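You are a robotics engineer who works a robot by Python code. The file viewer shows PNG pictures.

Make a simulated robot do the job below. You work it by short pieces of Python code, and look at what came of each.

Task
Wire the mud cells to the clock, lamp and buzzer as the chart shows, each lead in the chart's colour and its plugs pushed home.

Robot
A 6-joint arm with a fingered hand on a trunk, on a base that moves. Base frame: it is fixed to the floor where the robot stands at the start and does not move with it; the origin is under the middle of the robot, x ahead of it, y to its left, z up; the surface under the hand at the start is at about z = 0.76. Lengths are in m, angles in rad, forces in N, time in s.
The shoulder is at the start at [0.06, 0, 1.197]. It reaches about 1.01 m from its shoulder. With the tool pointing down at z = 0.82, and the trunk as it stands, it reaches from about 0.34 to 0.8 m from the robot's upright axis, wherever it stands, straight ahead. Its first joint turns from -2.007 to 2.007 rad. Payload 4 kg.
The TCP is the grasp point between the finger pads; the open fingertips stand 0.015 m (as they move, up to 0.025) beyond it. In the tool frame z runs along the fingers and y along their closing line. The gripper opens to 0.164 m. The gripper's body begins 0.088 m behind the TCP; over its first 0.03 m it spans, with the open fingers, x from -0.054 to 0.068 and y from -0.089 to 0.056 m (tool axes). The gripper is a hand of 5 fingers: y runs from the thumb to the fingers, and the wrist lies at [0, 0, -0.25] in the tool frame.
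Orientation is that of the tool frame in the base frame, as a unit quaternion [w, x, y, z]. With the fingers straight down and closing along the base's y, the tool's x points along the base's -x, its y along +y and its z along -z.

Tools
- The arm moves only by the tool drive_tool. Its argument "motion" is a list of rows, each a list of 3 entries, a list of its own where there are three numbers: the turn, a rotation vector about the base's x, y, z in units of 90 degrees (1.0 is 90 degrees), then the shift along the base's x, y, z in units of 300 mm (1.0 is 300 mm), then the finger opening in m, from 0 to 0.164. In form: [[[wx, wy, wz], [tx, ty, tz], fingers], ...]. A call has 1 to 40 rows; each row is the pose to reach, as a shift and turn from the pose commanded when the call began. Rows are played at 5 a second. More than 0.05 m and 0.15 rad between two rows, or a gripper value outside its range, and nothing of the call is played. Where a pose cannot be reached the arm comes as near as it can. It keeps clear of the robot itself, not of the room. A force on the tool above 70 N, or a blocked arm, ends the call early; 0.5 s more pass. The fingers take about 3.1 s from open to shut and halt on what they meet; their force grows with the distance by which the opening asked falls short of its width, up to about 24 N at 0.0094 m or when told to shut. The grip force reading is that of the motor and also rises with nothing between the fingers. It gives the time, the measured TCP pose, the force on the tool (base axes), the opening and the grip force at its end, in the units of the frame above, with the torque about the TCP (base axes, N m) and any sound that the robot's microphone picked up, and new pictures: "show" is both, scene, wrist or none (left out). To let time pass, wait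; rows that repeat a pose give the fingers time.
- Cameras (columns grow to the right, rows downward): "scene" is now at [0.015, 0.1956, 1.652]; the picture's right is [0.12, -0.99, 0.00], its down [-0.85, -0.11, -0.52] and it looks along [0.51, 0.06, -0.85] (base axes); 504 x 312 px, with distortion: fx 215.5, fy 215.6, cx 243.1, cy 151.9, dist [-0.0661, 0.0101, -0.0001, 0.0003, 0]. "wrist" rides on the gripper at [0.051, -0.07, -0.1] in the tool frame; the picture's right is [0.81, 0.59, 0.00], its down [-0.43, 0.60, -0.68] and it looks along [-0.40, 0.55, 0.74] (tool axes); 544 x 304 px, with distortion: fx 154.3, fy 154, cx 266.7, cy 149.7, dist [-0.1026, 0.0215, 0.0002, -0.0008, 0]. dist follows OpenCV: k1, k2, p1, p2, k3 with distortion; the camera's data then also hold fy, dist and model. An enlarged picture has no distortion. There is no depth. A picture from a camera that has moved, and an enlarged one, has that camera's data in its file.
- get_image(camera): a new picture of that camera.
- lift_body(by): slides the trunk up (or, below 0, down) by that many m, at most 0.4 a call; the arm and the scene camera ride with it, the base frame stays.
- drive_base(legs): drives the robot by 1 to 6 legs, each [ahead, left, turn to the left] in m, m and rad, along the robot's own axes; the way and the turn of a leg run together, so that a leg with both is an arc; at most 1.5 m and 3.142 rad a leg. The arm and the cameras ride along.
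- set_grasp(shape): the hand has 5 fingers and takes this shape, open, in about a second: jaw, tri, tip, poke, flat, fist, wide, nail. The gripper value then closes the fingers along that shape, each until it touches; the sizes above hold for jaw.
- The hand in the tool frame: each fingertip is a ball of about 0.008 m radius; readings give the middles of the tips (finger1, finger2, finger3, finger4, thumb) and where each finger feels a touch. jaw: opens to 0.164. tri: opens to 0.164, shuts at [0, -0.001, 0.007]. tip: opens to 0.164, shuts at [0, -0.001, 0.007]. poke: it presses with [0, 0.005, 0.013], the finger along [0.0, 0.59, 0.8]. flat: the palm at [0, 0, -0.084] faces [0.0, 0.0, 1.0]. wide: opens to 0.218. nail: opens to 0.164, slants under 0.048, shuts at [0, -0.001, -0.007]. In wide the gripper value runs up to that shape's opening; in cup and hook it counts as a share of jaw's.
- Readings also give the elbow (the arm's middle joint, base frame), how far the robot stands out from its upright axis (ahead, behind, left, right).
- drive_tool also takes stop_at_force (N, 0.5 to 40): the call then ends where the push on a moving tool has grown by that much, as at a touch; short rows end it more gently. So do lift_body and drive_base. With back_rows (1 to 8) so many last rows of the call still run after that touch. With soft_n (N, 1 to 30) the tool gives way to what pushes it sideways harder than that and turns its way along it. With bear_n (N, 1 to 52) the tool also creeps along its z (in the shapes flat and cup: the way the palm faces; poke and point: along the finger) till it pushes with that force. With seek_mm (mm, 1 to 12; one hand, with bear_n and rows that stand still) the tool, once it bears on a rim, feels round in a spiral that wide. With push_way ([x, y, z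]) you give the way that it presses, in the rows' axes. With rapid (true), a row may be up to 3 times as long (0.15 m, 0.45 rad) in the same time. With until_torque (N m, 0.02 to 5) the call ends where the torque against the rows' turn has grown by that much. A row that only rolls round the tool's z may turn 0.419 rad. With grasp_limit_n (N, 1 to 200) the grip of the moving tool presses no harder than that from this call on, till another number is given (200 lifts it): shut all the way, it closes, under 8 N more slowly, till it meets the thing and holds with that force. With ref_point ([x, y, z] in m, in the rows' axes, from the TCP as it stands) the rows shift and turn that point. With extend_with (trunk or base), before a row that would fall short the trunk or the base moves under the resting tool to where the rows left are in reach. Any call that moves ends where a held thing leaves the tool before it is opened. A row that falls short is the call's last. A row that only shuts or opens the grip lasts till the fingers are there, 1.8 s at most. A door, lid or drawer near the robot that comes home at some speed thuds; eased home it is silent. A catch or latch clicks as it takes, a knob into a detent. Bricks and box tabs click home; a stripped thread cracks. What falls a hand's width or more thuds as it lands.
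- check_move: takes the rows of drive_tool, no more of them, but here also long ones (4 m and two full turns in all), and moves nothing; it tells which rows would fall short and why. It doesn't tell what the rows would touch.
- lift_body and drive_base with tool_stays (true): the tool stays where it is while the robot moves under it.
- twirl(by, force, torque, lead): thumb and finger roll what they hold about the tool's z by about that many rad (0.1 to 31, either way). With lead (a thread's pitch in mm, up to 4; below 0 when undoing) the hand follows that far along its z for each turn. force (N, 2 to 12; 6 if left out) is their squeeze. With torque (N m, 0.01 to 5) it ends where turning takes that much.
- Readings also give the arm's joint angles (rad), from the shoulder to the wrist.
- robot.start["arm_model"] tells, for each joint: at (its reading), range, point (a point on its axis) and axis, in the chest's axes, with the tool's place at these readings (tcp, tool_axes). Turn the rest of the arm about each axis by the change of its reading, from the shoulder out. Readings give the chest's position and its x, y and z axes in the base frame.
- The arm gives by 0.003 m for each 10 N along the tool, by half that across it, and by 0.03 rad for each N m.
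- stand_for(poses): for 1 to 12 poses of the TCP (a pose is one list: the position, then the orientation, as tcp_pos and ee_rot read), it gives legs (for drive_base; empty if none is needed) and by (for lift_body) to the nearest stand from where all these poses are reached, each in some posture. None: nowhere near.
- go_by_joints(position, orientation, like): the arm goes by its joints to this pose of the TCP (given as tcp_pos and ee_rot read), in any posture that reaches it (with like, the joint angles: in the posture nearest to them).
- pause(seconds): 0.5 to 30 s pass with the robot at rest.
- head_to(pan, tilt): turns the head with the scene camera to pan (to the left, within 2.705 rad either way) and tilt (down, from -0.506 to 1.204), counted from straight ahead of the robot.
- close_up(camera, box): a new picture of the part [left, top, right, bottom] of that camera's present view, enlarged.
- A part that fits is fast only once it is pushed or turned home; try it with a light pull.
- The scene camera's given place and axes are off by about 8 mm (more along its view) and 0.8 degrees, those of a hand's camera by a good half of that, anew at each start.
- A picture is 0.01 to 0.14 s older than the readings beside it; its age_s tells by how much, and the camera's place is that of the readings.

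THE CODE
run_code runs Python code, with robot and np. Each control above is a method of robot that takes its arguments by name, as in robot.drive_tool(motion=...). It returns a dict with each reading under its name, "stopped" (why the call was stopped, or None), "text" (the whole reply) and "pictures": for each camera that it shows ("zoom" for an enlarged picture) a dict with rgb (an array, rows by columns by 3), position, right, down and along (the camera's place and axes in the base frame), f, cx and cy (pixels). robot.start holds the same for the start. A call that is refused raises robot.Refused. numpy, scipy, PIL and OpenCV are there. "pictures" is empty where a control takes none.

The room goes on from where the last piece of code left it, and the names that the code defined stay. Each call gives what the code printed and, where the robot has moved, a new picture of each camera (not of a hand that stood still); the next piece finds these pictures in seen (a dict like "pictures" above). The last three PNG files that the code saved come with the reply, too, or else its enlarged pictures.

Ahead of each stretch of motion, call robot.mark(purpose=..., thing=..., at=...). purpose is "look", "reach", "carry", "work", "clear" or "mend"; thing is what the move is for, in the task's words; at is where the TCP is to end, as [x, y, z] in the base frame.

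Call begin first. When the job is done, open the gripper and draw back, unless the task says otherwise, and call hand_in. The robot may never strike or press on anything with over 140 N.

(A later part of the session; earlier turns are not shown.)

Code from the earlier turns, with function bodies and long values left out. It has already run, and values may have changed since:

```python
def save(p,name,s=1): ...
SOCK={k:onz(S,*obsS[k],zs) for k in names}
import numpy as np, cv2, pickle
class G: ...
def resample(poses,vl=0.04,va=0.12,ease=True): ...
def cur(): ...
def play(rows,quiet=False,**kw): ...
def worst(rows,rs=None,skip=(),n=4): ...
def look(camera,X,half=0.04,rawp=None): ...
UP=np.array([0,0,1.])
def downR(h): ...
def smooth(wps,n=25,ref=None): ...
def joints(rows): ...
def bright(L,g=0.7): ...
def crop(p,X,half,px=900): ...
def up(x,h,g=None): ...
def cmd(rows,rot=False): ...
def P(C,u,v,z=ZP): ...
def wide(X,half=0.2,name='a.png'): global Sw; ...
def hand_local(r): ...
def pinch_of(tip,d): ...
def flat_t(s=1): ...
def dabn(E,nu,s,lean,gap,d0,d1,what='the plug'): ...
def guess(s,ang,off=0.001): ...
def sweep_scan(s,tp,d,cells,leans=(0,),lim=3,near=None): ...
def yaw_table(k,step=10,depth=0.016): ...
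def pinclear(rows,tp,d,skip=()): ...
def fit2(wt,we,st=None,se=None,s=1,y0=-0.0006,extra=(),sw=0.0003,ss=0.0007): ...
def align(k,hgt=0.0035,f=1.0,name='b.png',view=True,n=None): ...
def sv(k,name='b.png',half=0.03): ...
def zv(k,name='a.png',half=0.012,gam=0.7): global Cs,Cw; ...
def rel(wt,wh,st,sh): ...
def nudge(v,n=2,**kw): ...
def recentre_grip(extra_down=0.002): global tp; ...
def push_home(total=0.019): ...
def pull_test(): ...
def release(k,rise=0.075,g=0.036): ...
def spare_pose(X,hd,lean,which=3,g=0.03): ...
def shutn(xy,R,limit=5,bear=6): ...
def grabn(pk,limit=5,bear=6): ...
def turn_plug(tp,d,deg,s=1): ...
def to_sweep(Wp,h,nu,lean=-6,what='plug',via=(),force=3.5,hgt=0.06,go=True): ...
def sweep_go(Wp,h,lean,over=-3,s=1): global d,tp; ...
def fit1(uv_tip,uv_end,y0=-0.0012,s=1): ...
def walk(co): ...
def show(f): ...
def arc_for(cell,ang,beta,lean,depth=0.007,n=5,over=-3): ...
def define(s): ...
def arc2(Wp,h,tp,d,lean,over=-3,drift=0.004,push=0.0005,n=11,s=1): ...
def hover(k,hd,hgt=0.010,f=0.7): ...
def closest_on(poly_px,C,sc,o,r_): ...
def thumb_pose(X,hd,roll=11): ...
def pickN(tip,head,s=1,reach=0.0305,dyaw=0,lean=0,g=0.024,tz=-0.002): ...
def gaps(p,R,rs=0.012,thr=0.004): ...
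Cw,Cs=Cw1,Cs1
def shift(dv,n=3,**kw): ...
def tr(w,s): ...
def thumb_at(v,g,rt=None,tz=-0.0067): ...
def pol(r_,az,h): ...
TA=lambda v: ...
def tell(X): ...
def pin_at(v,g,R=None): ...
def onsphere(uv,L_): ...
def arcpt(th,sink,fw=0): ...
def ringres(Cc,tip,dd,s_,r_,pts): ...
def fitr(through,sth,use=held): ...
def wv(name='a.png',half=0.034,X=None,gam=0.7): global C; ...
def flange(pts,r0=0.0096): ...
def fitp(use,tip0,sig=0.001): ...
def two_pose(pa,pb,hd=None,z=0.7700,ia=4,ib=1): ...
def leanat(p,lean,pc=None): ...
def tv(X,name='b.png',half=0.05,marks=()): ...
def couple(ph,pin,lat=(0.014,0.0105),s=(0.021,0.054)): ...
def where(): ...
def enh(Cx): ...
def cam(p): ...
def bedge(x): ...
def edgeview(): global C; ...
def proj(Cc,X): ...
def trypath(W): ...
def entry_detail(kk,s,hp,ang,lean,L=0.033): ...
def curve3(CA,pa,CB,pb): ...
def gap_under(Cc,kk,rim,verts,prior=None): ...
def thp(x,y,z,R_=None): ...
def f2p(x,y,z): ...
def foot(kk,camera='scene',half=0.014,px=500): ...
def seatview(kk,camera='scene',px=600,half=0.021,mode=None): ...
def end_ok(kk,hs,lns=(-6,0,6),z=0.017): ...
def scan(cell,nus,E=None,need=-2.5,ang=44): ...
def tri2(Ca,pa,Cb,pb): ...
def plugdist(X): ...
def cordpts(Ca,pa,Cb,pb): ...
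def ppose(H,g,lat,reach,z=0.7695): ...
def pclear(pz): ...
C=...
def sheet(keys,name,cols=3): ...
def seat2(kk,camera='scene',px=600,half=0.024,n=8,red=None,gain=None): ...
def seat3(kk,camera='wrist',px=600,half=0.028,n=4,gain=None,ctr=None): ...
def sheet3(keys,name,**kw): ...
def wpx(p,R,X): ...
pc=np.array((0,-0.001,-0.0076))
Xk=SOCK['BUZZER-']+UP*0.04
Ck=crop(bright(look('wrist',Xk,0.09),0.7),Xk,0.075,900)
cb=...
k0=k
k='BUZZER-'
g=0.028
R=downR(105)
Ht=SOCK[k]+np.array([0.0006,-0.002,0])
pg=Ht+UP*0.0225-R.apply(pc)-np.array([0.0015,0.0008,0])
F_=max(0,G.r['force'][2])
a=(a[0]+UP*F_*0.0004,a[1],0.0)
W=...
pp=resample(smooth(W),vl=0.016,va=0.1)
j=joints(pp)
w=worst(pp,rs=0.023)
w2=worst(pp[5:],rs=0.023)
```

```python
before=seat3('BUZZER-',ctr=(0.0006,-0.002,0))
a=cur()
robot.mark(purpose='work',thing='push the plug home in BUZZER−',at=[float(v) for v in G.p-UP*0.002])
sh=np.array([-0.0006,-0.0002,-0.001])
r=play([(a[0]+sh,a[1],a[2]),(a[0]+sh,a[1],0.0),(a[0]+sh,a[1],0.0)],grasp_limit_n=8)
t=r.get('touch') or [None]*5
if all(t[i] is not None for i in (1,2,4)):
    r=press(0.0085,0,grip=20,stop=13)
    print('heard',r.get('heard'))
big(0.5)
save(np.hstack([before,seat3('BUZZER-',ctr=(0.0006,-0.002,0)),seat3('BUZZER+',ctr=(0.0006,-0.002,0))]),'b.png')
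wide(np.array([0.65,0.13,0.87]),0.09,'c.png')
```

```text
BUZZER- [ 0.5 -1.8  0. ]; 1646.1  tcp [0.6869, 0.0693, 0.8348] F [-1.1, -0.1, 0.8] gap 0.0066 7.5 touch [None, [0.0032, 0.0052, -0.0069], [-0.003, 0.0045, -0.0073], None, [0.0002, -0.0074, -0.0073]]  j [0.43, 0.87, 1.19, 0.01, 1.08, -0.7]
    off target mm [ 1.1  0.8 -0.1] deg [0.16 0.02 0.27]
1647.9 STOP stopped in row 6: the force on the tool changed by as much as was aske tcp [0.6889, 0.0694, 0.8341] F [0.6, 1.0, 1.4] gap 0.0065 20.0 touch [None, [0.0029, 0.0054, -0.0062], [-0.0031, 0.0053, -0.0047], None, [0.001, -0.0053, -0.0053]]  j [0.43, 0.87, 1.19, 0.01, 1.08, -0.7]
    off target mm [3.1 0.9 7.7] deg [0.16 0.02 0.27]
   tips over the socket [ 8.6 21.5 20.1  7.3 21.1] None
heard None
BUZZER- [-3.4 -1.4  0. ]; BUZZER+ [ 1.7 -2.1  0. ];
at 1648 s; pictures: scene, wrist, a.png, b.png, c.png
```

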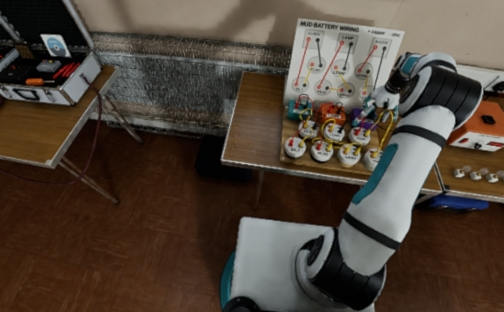

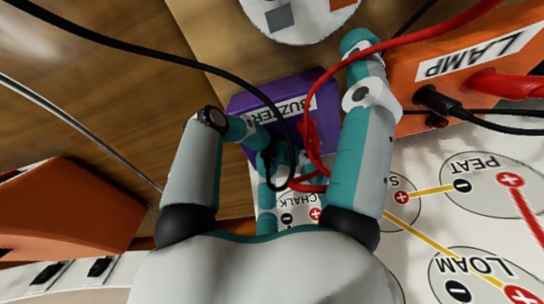

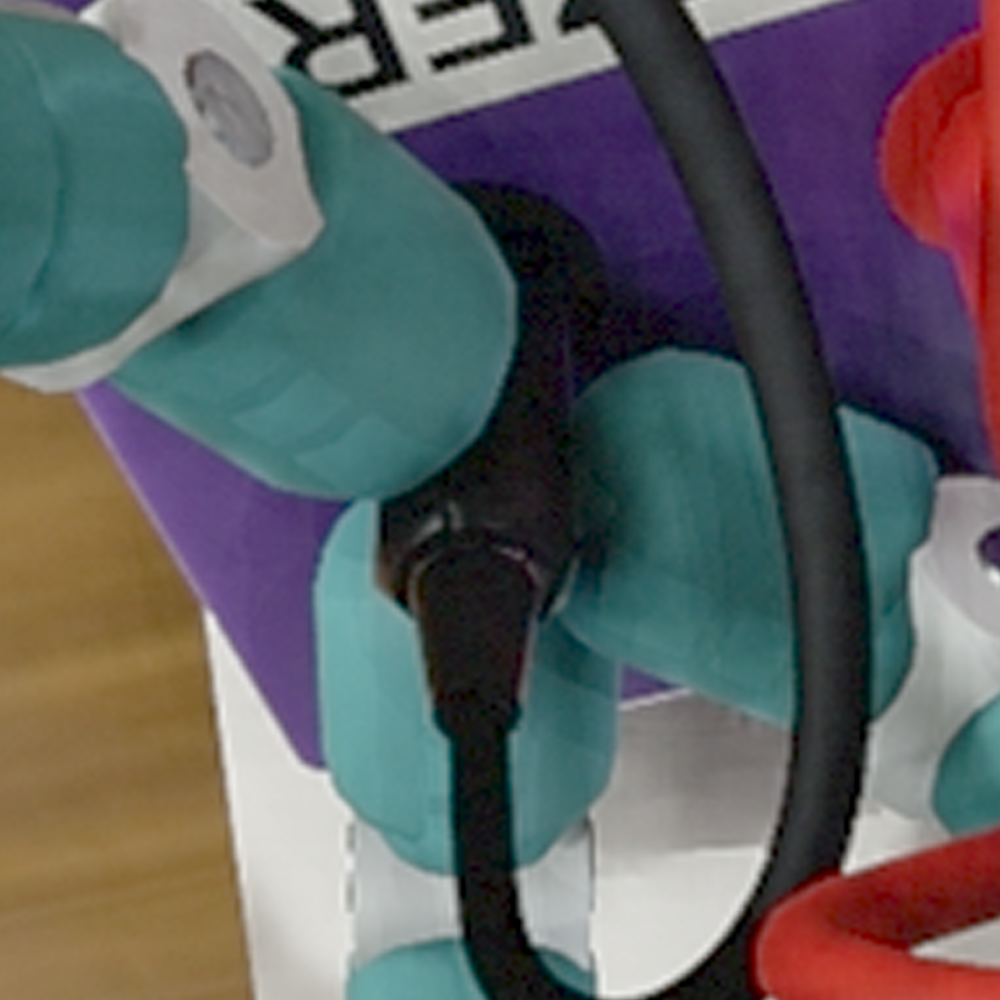

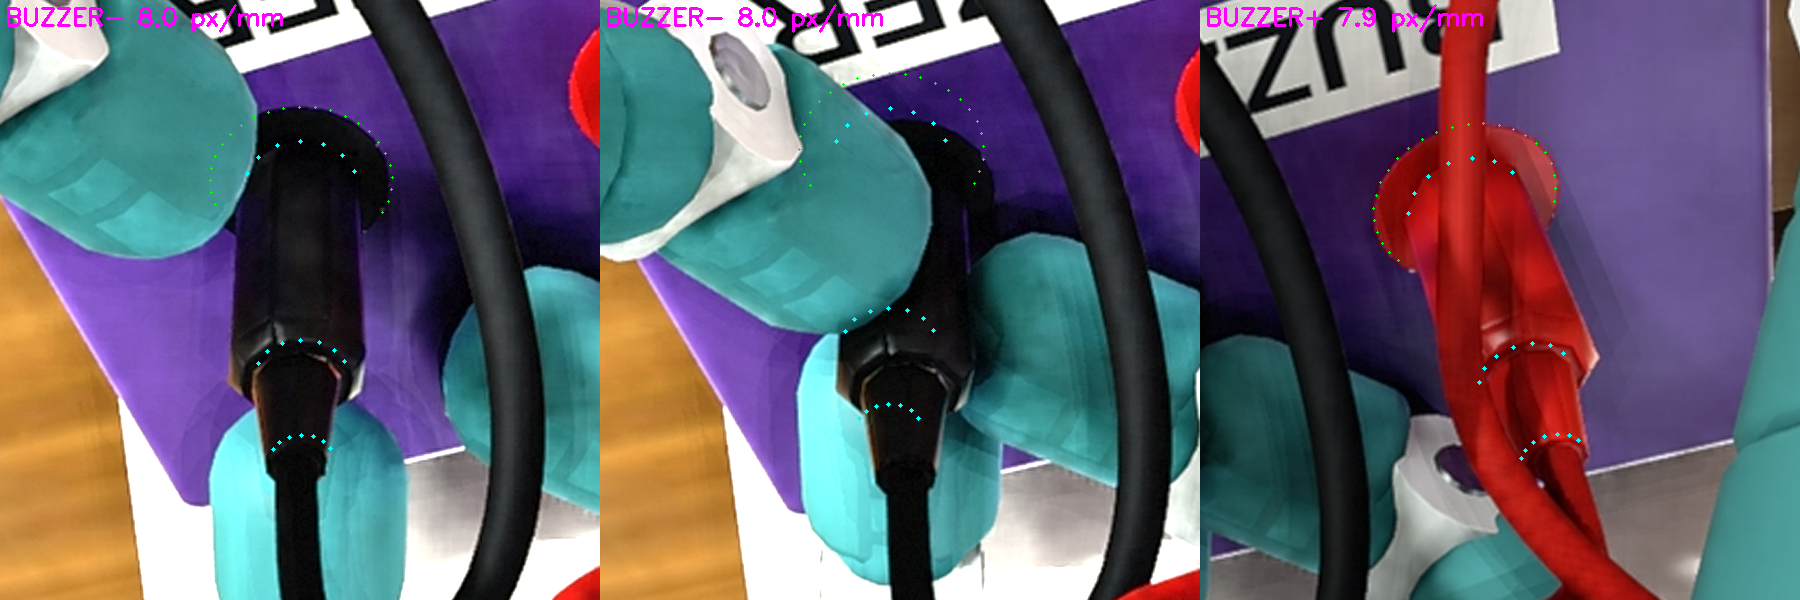

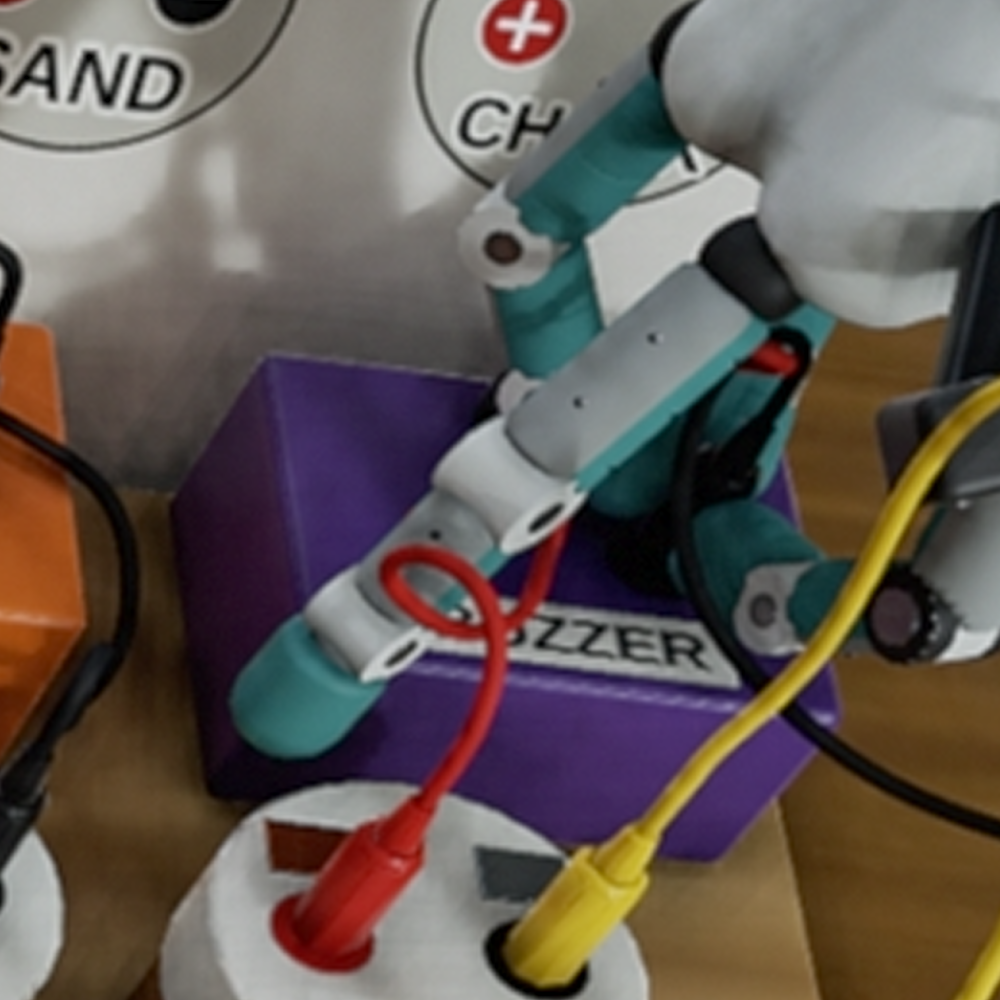

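```python
r=leave([(0,0,0.03),(0,0.002,0.07),(-0.003,0.006,0.125)],g=0.032)
print(r.get('stopped'))
wide(np.array([0.64,0.13,0.90]),0.16,'c.png')
save(np.hstack([seat3('BUZZER-',ctr=(0.0,-0.002,0)),seat3('BUZZER+',ctr=(0.0,-0.002,0))]),'b.png')
```

```text
[(5.7, 'plug BUZZER-', 'tip4', 0), (10.3, 'plug BUZZER+', 'tip1', 0), (26.3, 'plug OCHRE+', 'spare0', 0)]
1654.7  tcp [0.6844, 0.0747, 0.9576] F [0.7, -0.3, 0.4] gap 0.0316 0.1 touch None  j [0.42, 0.73, 1.11, 0.01, 1.3, -0.69]
    off target mm [-1.5 -0.7 -2.1] deg [ 0.18 -0.14 -0.  ]
None
BUZZER- [ 0.  -3.4  0. ]; BUZZER+ [ 0.  -3.3  0. ];
at 1655 s; pictures: scene, wrist, c.png, b.png
```

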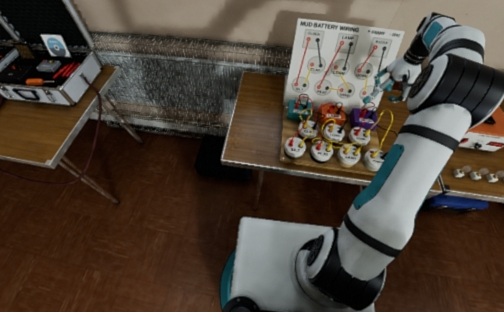

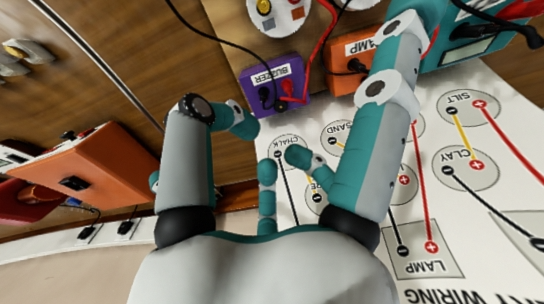

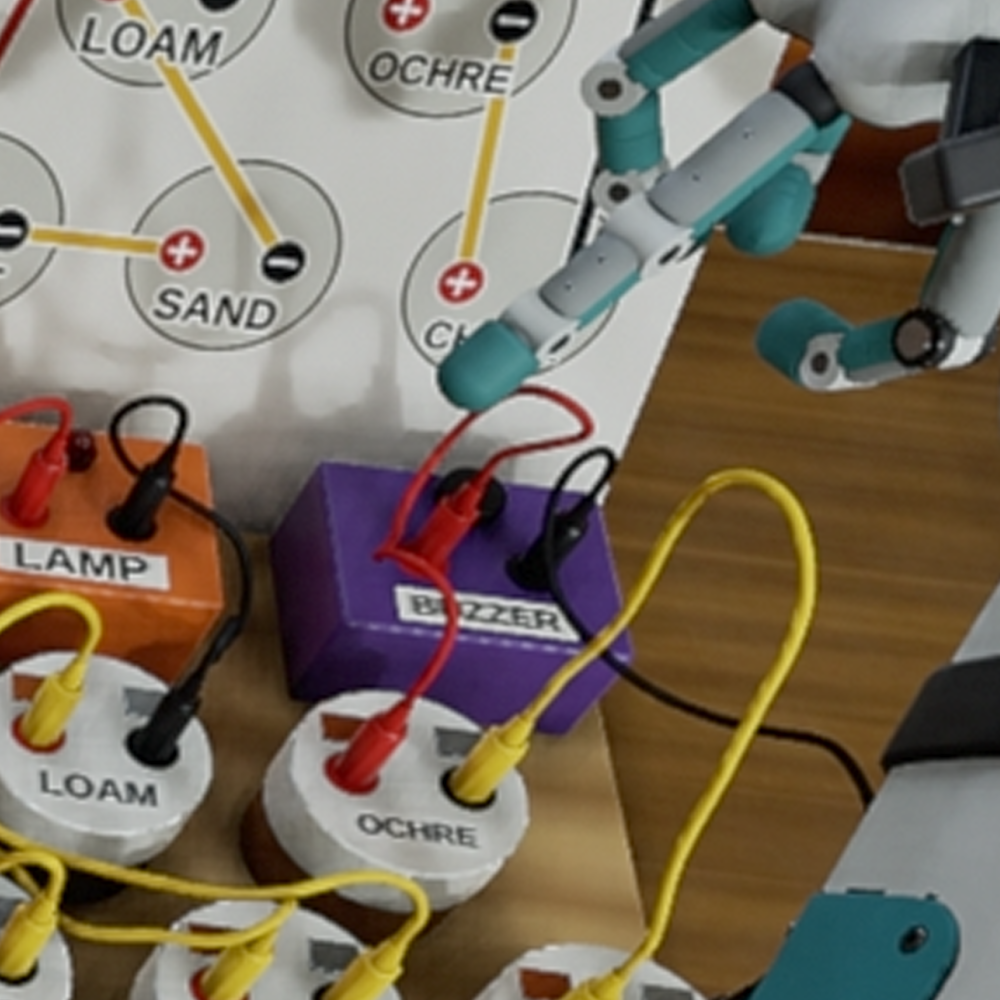

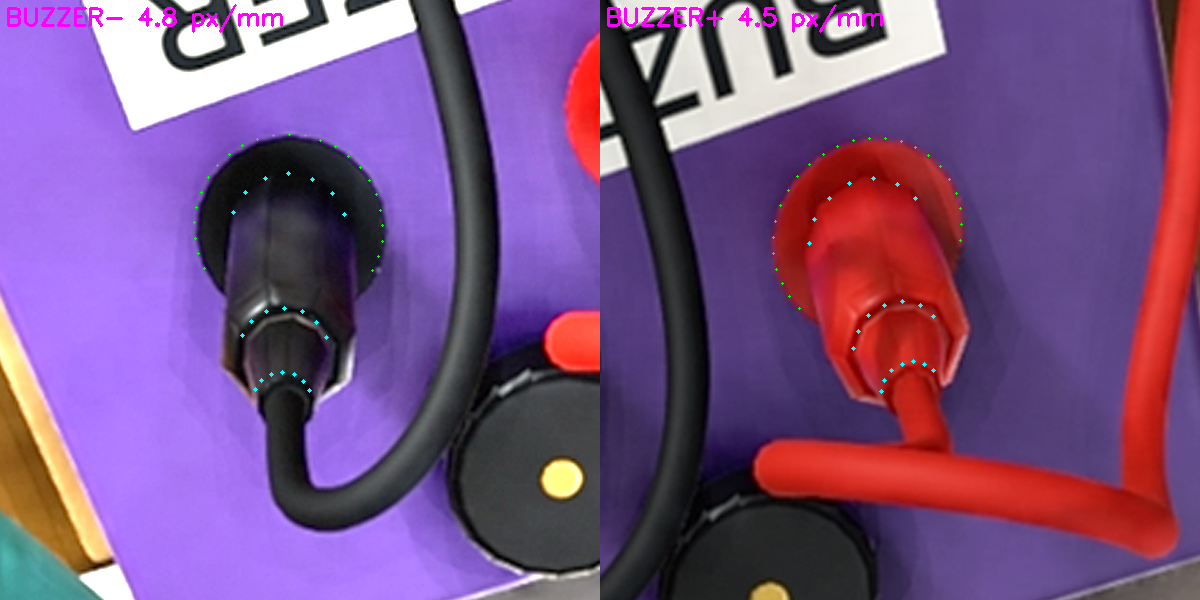

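```python
k='LOAM-'; g=0.028
G.done.remove(k)
for h in (82,85,88,91,94):
    R=downR(h)
    G.spare='hard'; w1=worst([(SOCK[k]+UP*0.0195-R.apply(pc),R,0)],rs=0.012)[:2]
    G.spare='out'; w2=worst([(SOCK[k]+UP*0.022-R.apply(pc),R,0)],rs=0.023)[:2]
    print(h,w1,w2)
R=downR(88); pg=SOCK[k]+np.array([0,-0.0015,0.023])-R.apply(pc)-np.array([0.0012,0.0008,0])
a=cur()
W=[a,(np.array([0.672,0.125,1.0]),downR(100),g),(np.array([0.615,0.20,1.0]),downR(91),g),(pg+UP*0.115,R,g),(pg+UP*0.06,R,g)]
pp=resample(smooth(W),vl=0.025,va=0.1)
G.done.append(k); G.spare='out'; j=joints(pp); w=worst(pp,rs=0.023); G.spare='now'
print(len(pp),j['err'],j['step'],j['j6'],w[:3])
if j['err']<0.002 and w[0][0]>1:
    robot.mark(purpose='reach',thing='upper body of the plug in LOAM−',at=[float(v) for v in pg])
    r=play(pp)
    big(0.6,half=0.045,z=0.03)
    wide(np.array([0.57,0.22,0.87]),0.15,'c.png')
```

```text
82 [(-0.6, 'CLAY', 'spare0', 0), (-0.6, 'OCHRE', 'spare3', 0)] [(5.0, 'plug CLAY-', 'spare0', 0), (13.7, 'LOAM', 'tip1', 0)]
85 [(-0.6, 'CLAY', 'spare0', 0), (-0.6, 'OCHRE', 'spare3', 0)] [(10.3, 'plug CLAY-', 'spare0', 0), (13.7, 'LOAM', 'tip1', 0)]
88 [(-0.6, 'OCHRE', 'spare3', 0), (0.4, 'CLAY', 'spare0', 0)] [(13.7, 'LOAM', 'tip1', 0), (14.7, 'plug OCHRE-', 'spare3', 0)]
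91 [(-0.6, 'OCHRE', 'spare3', 0), (3.1, 'CLAY', 'spare0', 0)] [(9.6, 'plug OCHRE-', 'spare3', 0), (13.7, 'LOAM', 'tip1', 0)]
94 [(-0.6, 'OCHRE', 'spare3', 0), (5.6, 'plug OCHRE+', 'spare3', 0)] [(4.2, 'plug OCHRE-', 'spare3', 0), (13.2, 'plug LOAM+', 'tip1', 0)]
13 0.0 [0.02, 0.06, 0.09, 0.01, 0.06, 0.06] (np.float64(0.95), np.float64(1.31)) [(32.1, 'plug LOAM-', 'tip1', 12), (37.4, 'plug LOAM+', 'tip1', 12), (41.7, 'plug CLAY-', 'spare0', 12)]
1657.7  tcp [0.5893, 0.2122, 0.8955] F [-0.1, -0.5, 0.3] gap 0.0279 0.1 touch None  j [0.26, 0.42, 1.78, 0.0, 0.94, -0.23]
    off target mm [-0.6  0.2 -0.9] deg [ 0.16 -0.    0.22]
at 1658 s; pictures: scene, wrist, a.png, c.png
```

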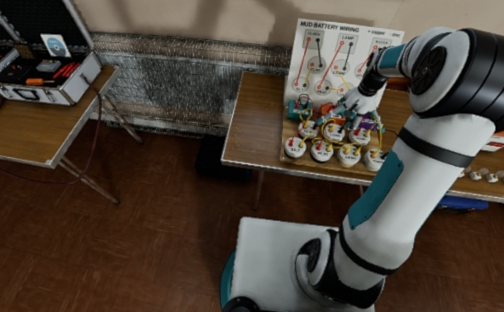

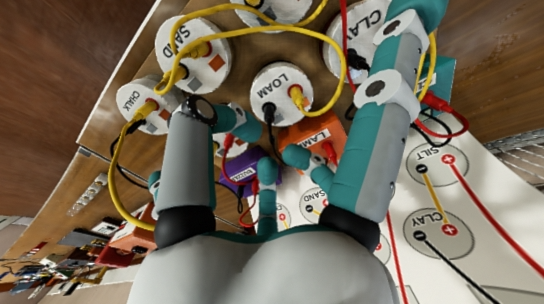

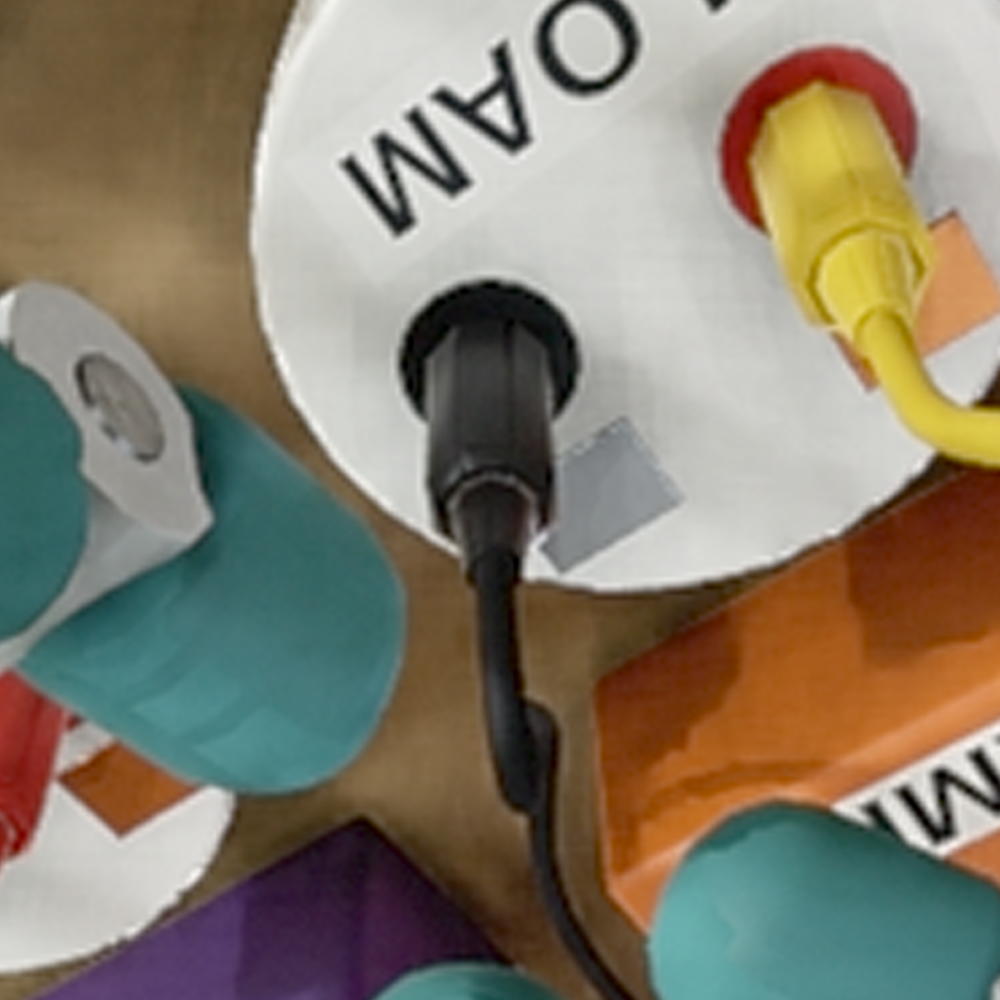

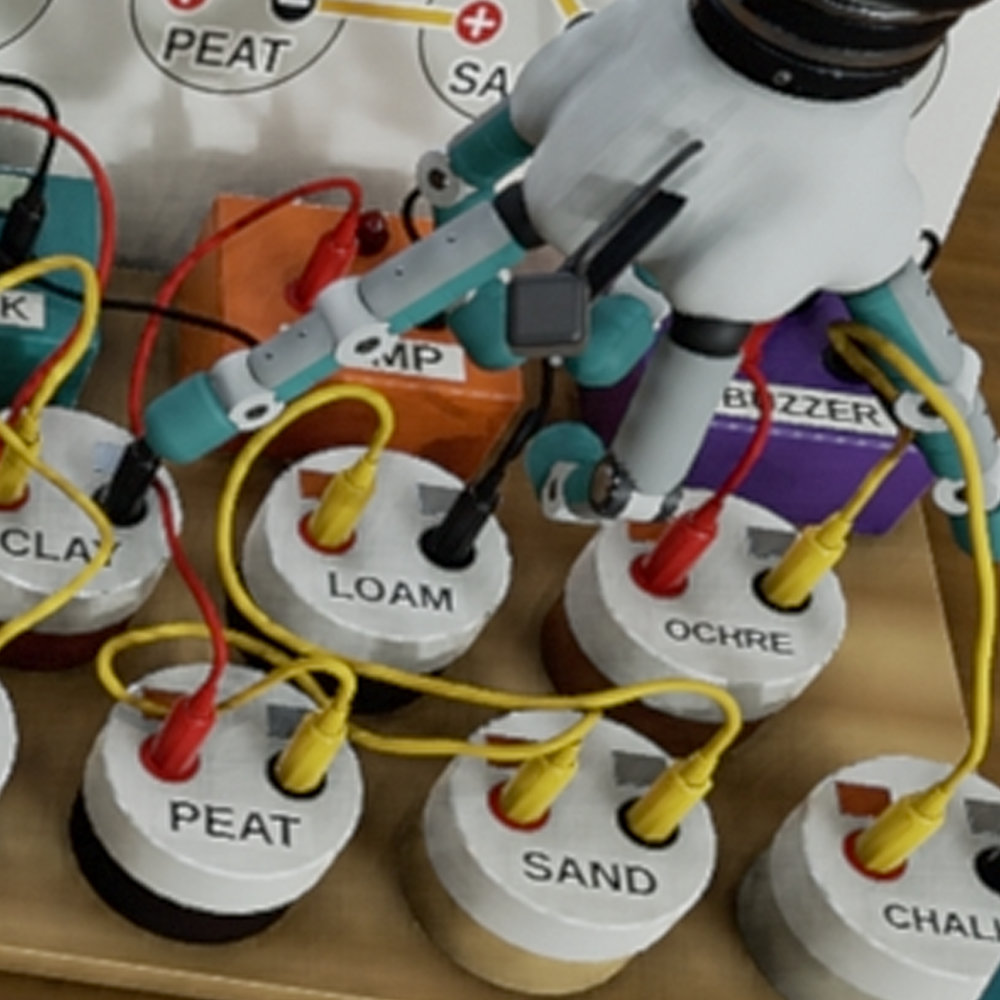

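```python
pre_s=sheet3(['LOAM-','SAND+','SAND-','CHALK+','CHALK-','BUZZER+'],'b.png',ctr=(0,-0.001,0))
Hh=flange(C,P(C,490,365,0.821),red=False)
Hh=P(C,*proj(C,Hh[None])[0],0.821); print((Hh-SOCK[k])*1000)
Hh=SOCK[k]+0.7*(Hh-SOCK[k])
R=downR(89); pg=Hh+UP*0.0228-R.apply(pc)
rows=cmd([up((pg,R,g),h) for h in (0.046,0.033,0.021,0.011,0.004,0,0)],rot=True)
r=play(rows[:3],quiet=True); print(r['force'])
r=play(rows[3:],stop_at_force=4)
big(0.6,z=0.02)
wide(np.array([0.57,0.22,0.87]),0.15,'c.png')
```

```text
LOAM- [ 1.4 -1.7  0. ]; SAND+ [ 0.8 -1.4  0. ]; SAND- [ 1.2 -1.8  0. ]; CHALK+ [ 0.9 -2.3  0. ]; CHALK- [ 0.6 -2.5  0. ]; BUZZER+ [ 1.6 -2.7  0. ];    flange 107 [ 1.52 -1.88 -0.65] rms 0.091
[ 1.2798 -1.7005 -0.0477]
[-0.1, 0.5, 1.7]
1660.0  tcp [0.5912, 0.2133, 0.8352] F [0.4, -0.3, 1.0] gap 0.0279 0.1 touch None  j [0.25, 0.52, 1.8, -0.01, 0.82, -0.22]
    off target mm [-1.3  0.3 -2. ] deg [-0.33 -0.16 -0.08]
at 1660 s; pictures: scene, wrist, b.png, a.png, c.png
```

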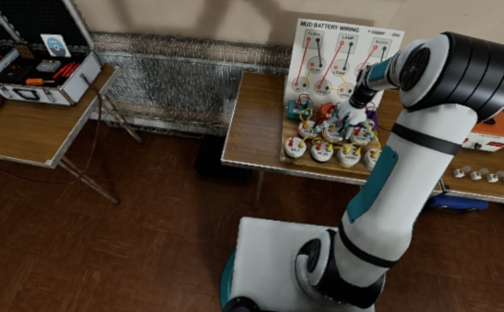

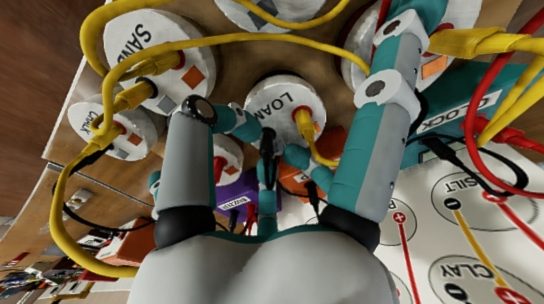

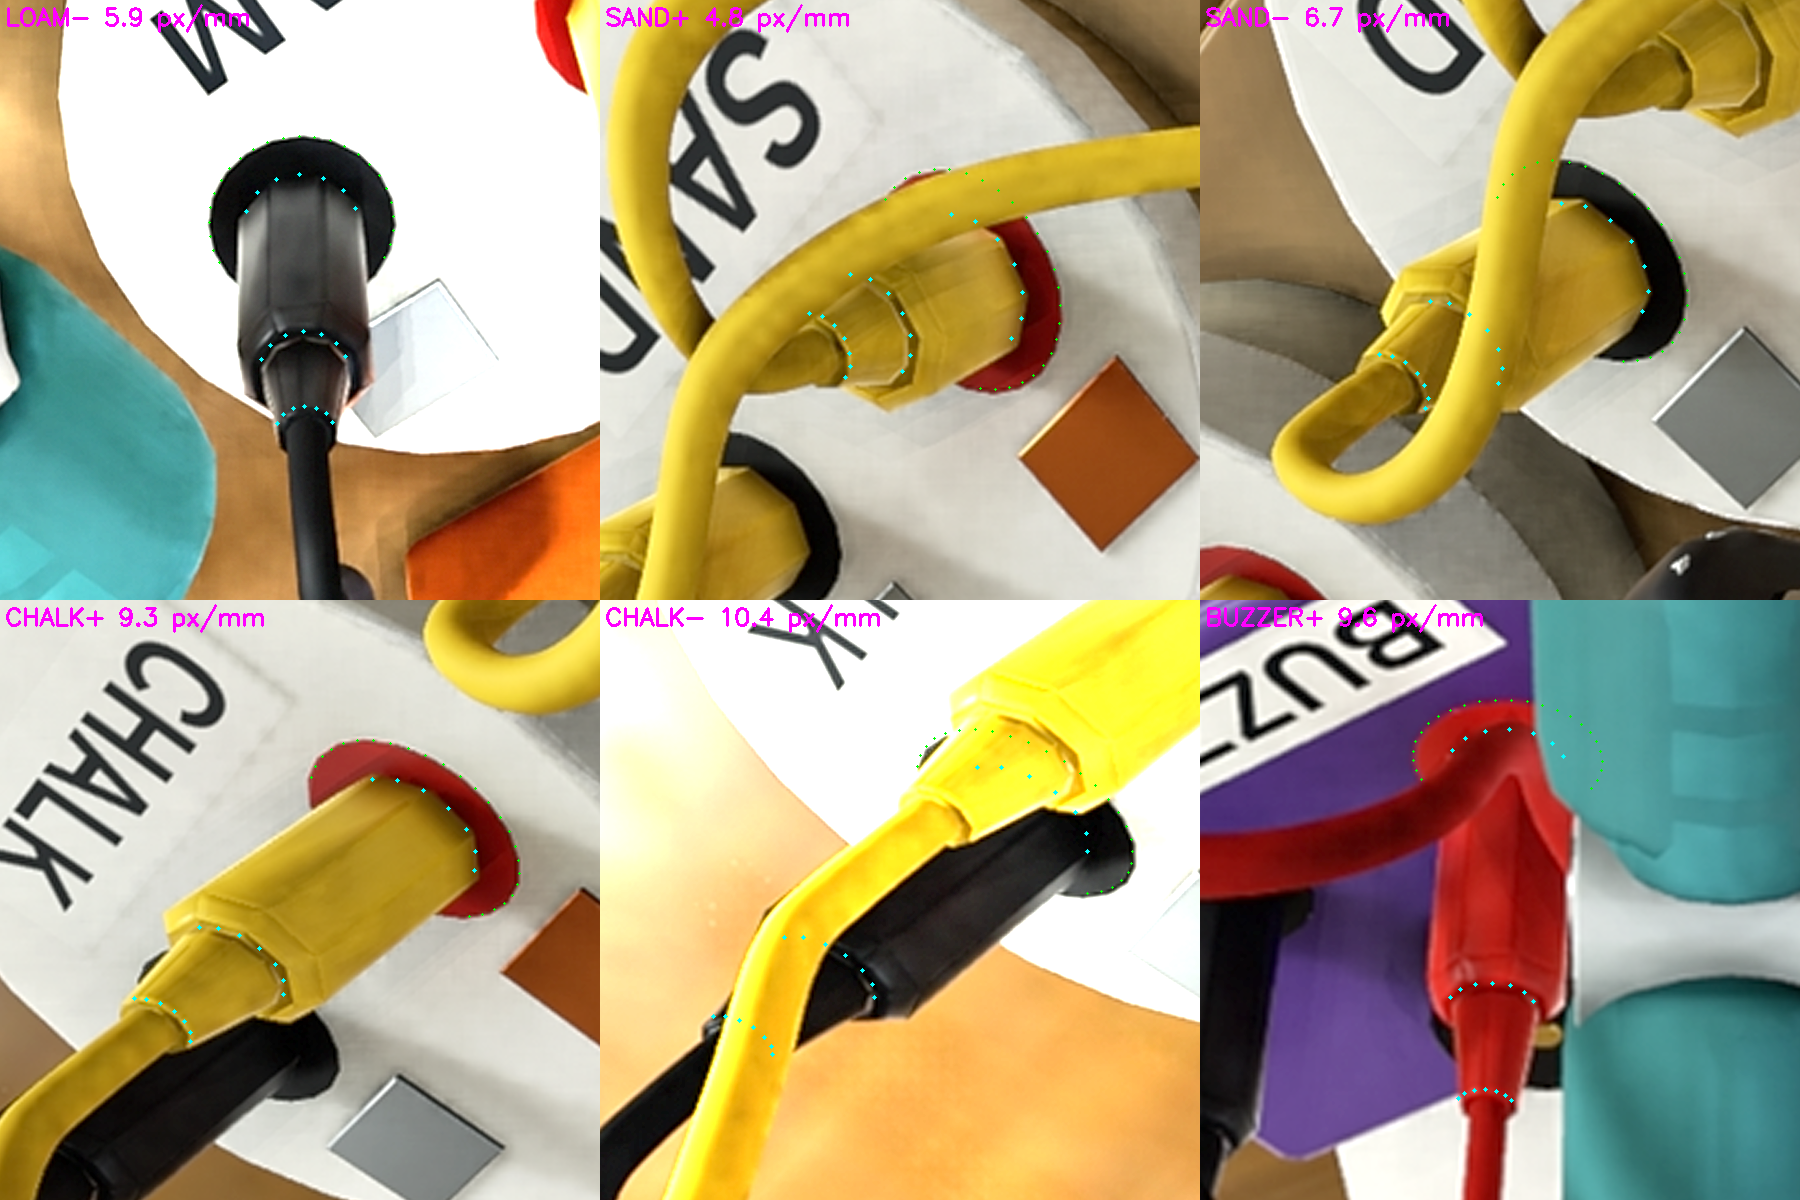

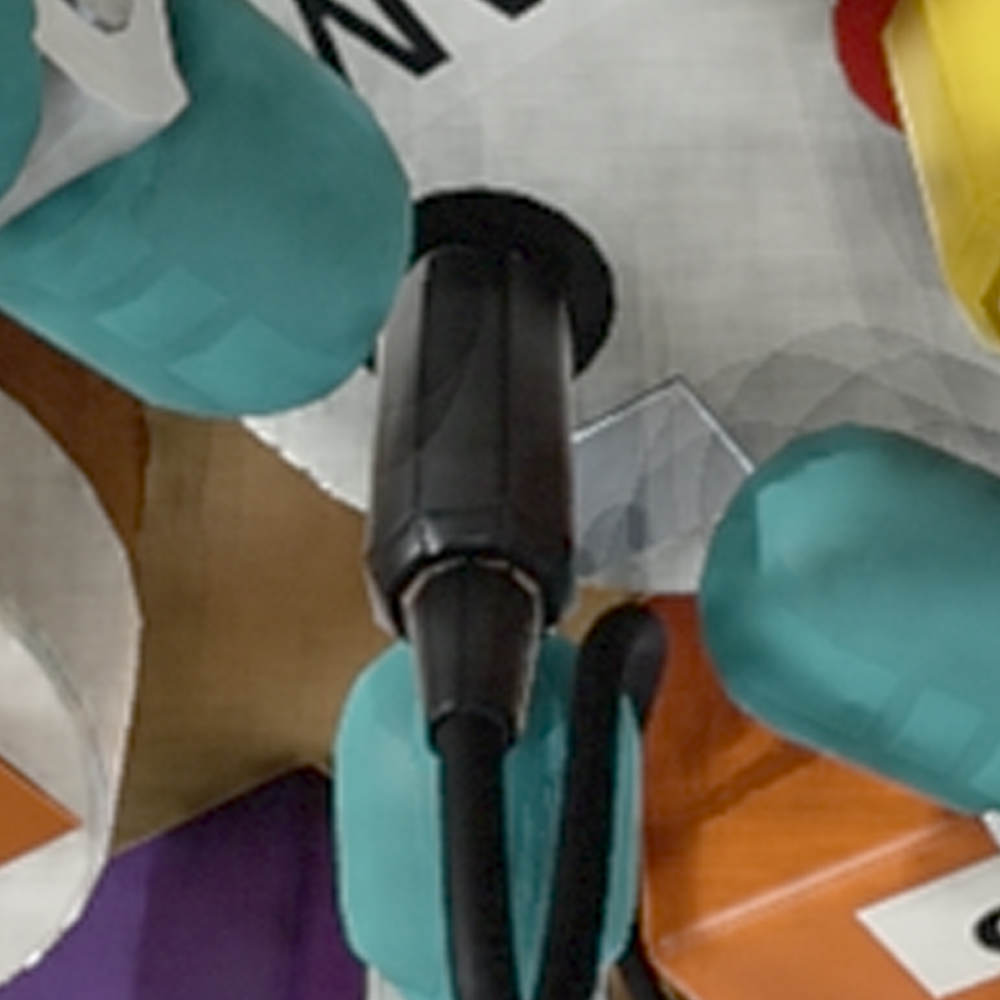

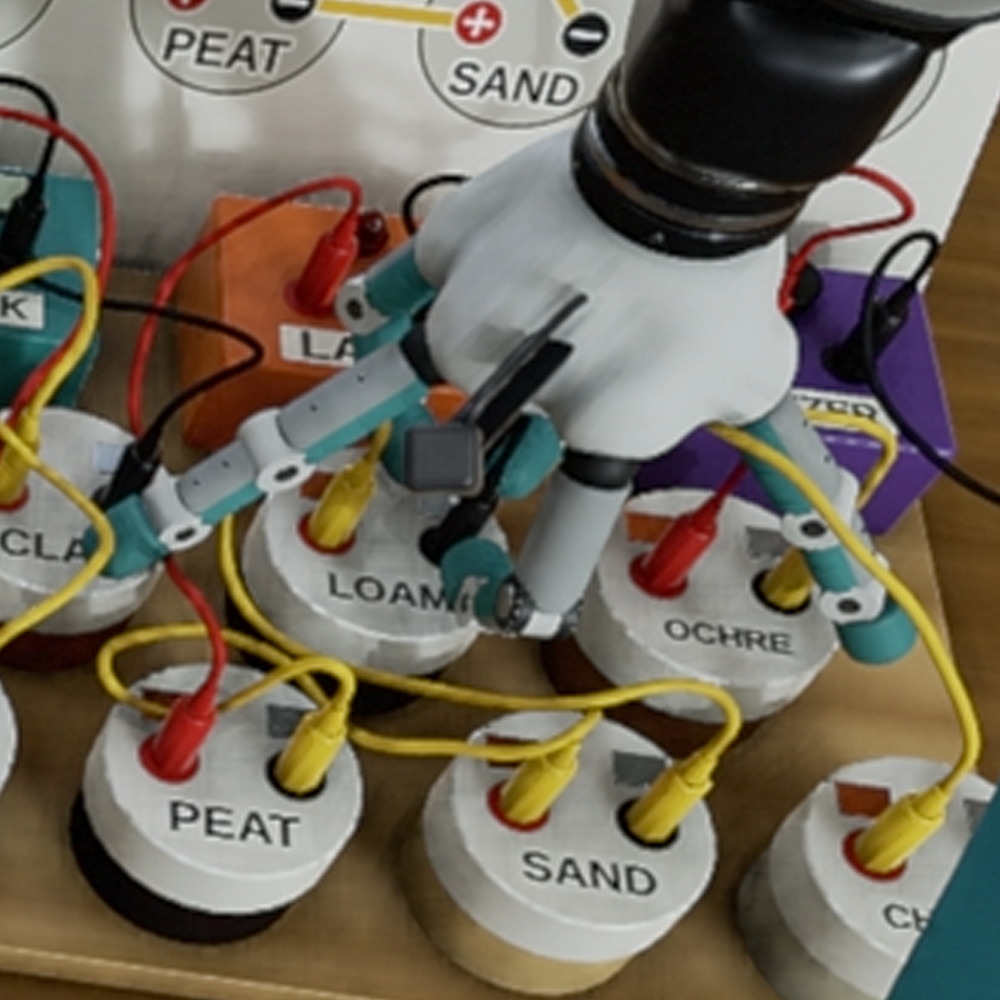

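```python
before=seat3('LOAM-',ctr=(0.001,-0.0015,0))
a=cur()
robot.mark(purpose='work',thing='push the plug home in LOAM−',at=[float(v) for v in G.p-UP*0.002])
sh=np.array([0.0,0.0,-0.0003])
r=play([(a[0]+sh,a[1],a[2]),(a[0]+sh,a[1],0.0),(a[0]+sh,a[1],0.0)],grasp_limit_n=8)
t=r.get('touch') or [None]*5
if all(t[i] is not None for i in (1,2,4)) and t[0] is None and t[3] is None:
    r=press(0.006,0,grip=13,stop=11)
    print('heard',r.get('heard'))
big(0.5)
save(np.hstack([before,seat3('LOAM-',ctr=(0.001,-0.0015,0)),seat3('LOAM+',ctr=(0.001,-0.0015,0))]),'b.png')
```

```text
LOAM- [-0.6 -1.4  0. ]; 1662.0  tcp [0.5907, 0.2134, 0.8351] F [-0.9, -0.2, 0.4] gap 0.0078 6.5 touch [None, [0.0039, 0.0049, -0.007], [-0.0043, 0.0039, -0.007], None, [0.0002, -0.0059, -0.0077]]  j [0.25, 0.52, 1.8, -0.01, 0.82, -0.22]
    off target mm [-1.8  0.4 -1.8] deg [-0.32  0.    0.08]
1663.3  tcp [0.5909, 0.2124, 0.8338] F [-4.2, 1.3, 9.0] gap 0.0078 12.3 touch [None, [0.0027, 0.0069, -0.0072], [-0.0053, 0.0051, -0.008], [-0.089, -0.0288, 0.0121], [0.0011, -0.0059, -0.004]]  j [0.25, 0.52, 1.8, -0.01, 0.82, -0.22]
    off target mm [-1.6 -0.6  2.9] deg [-0.41 -0.08 -0.08]
   tips over the socket [ 9.3 20.7 19.4  8.7 20.5] None
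heard None
LOAM- [ 0.1 -2.2  0. ]; LOAM+ [ 0.  -2.4  0. ];
at 1663 s; pictures: scene, wrist, a.png, b.png
```

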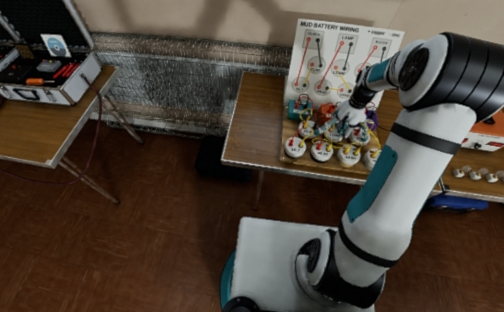

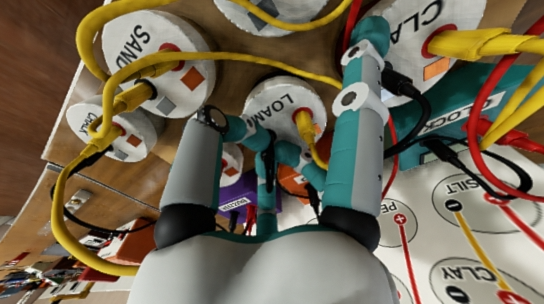

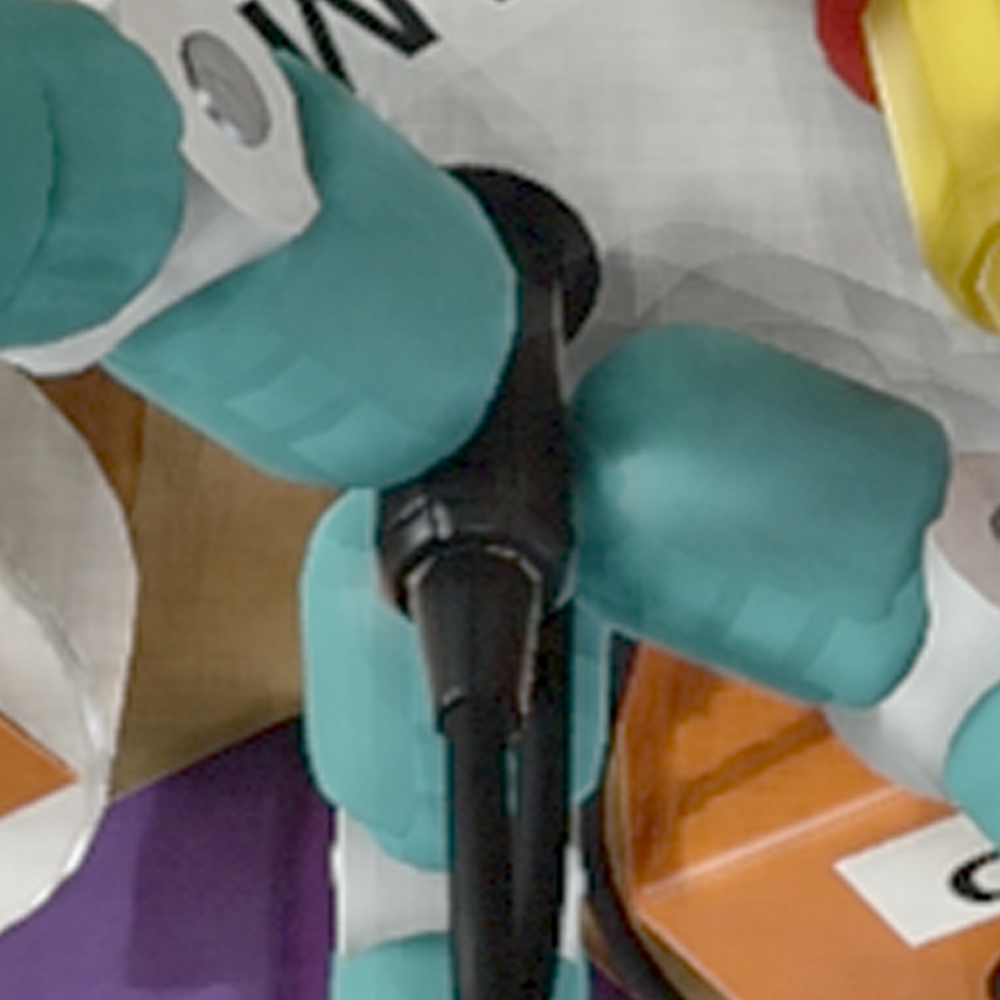

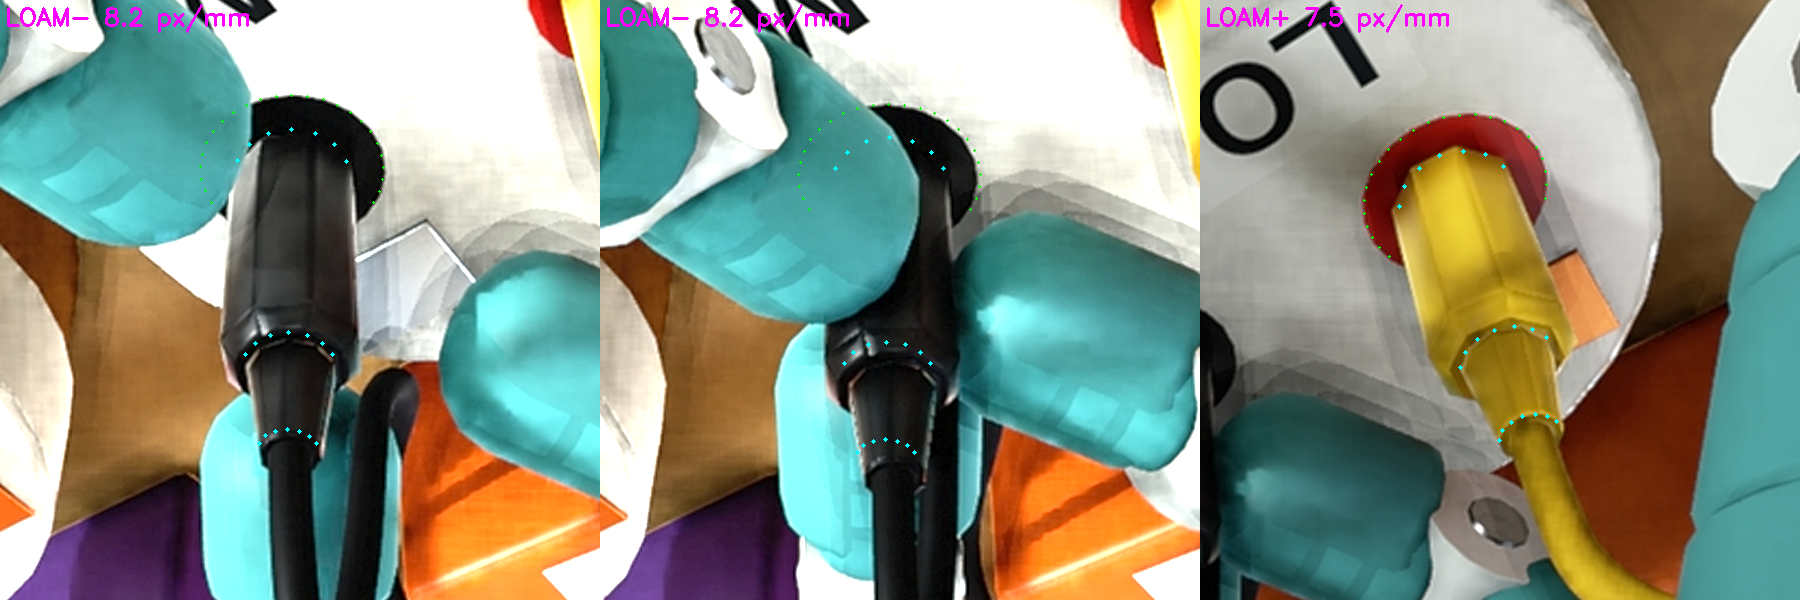

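```python
big(0.5)
save(np.hstack([before,seat3('LOAM-',ctr=(0.001,-0.0015,0))]),'b.png')
print(G.tips.round(4))
```

```text
LOAM- [ 0.2 -2.3  0. ]; [[ 0.0975 -0.0322  0.0025]
 [ 0.0082  0.0091 -0.008 ]
 [-0.0077  0.009  -0.0065]
 [-0.0891 -0.0292  0.0049]
 [ 0.0003 -0.0115 -0.0077]]
at 1663 s; pictures: a.png, b.png
```

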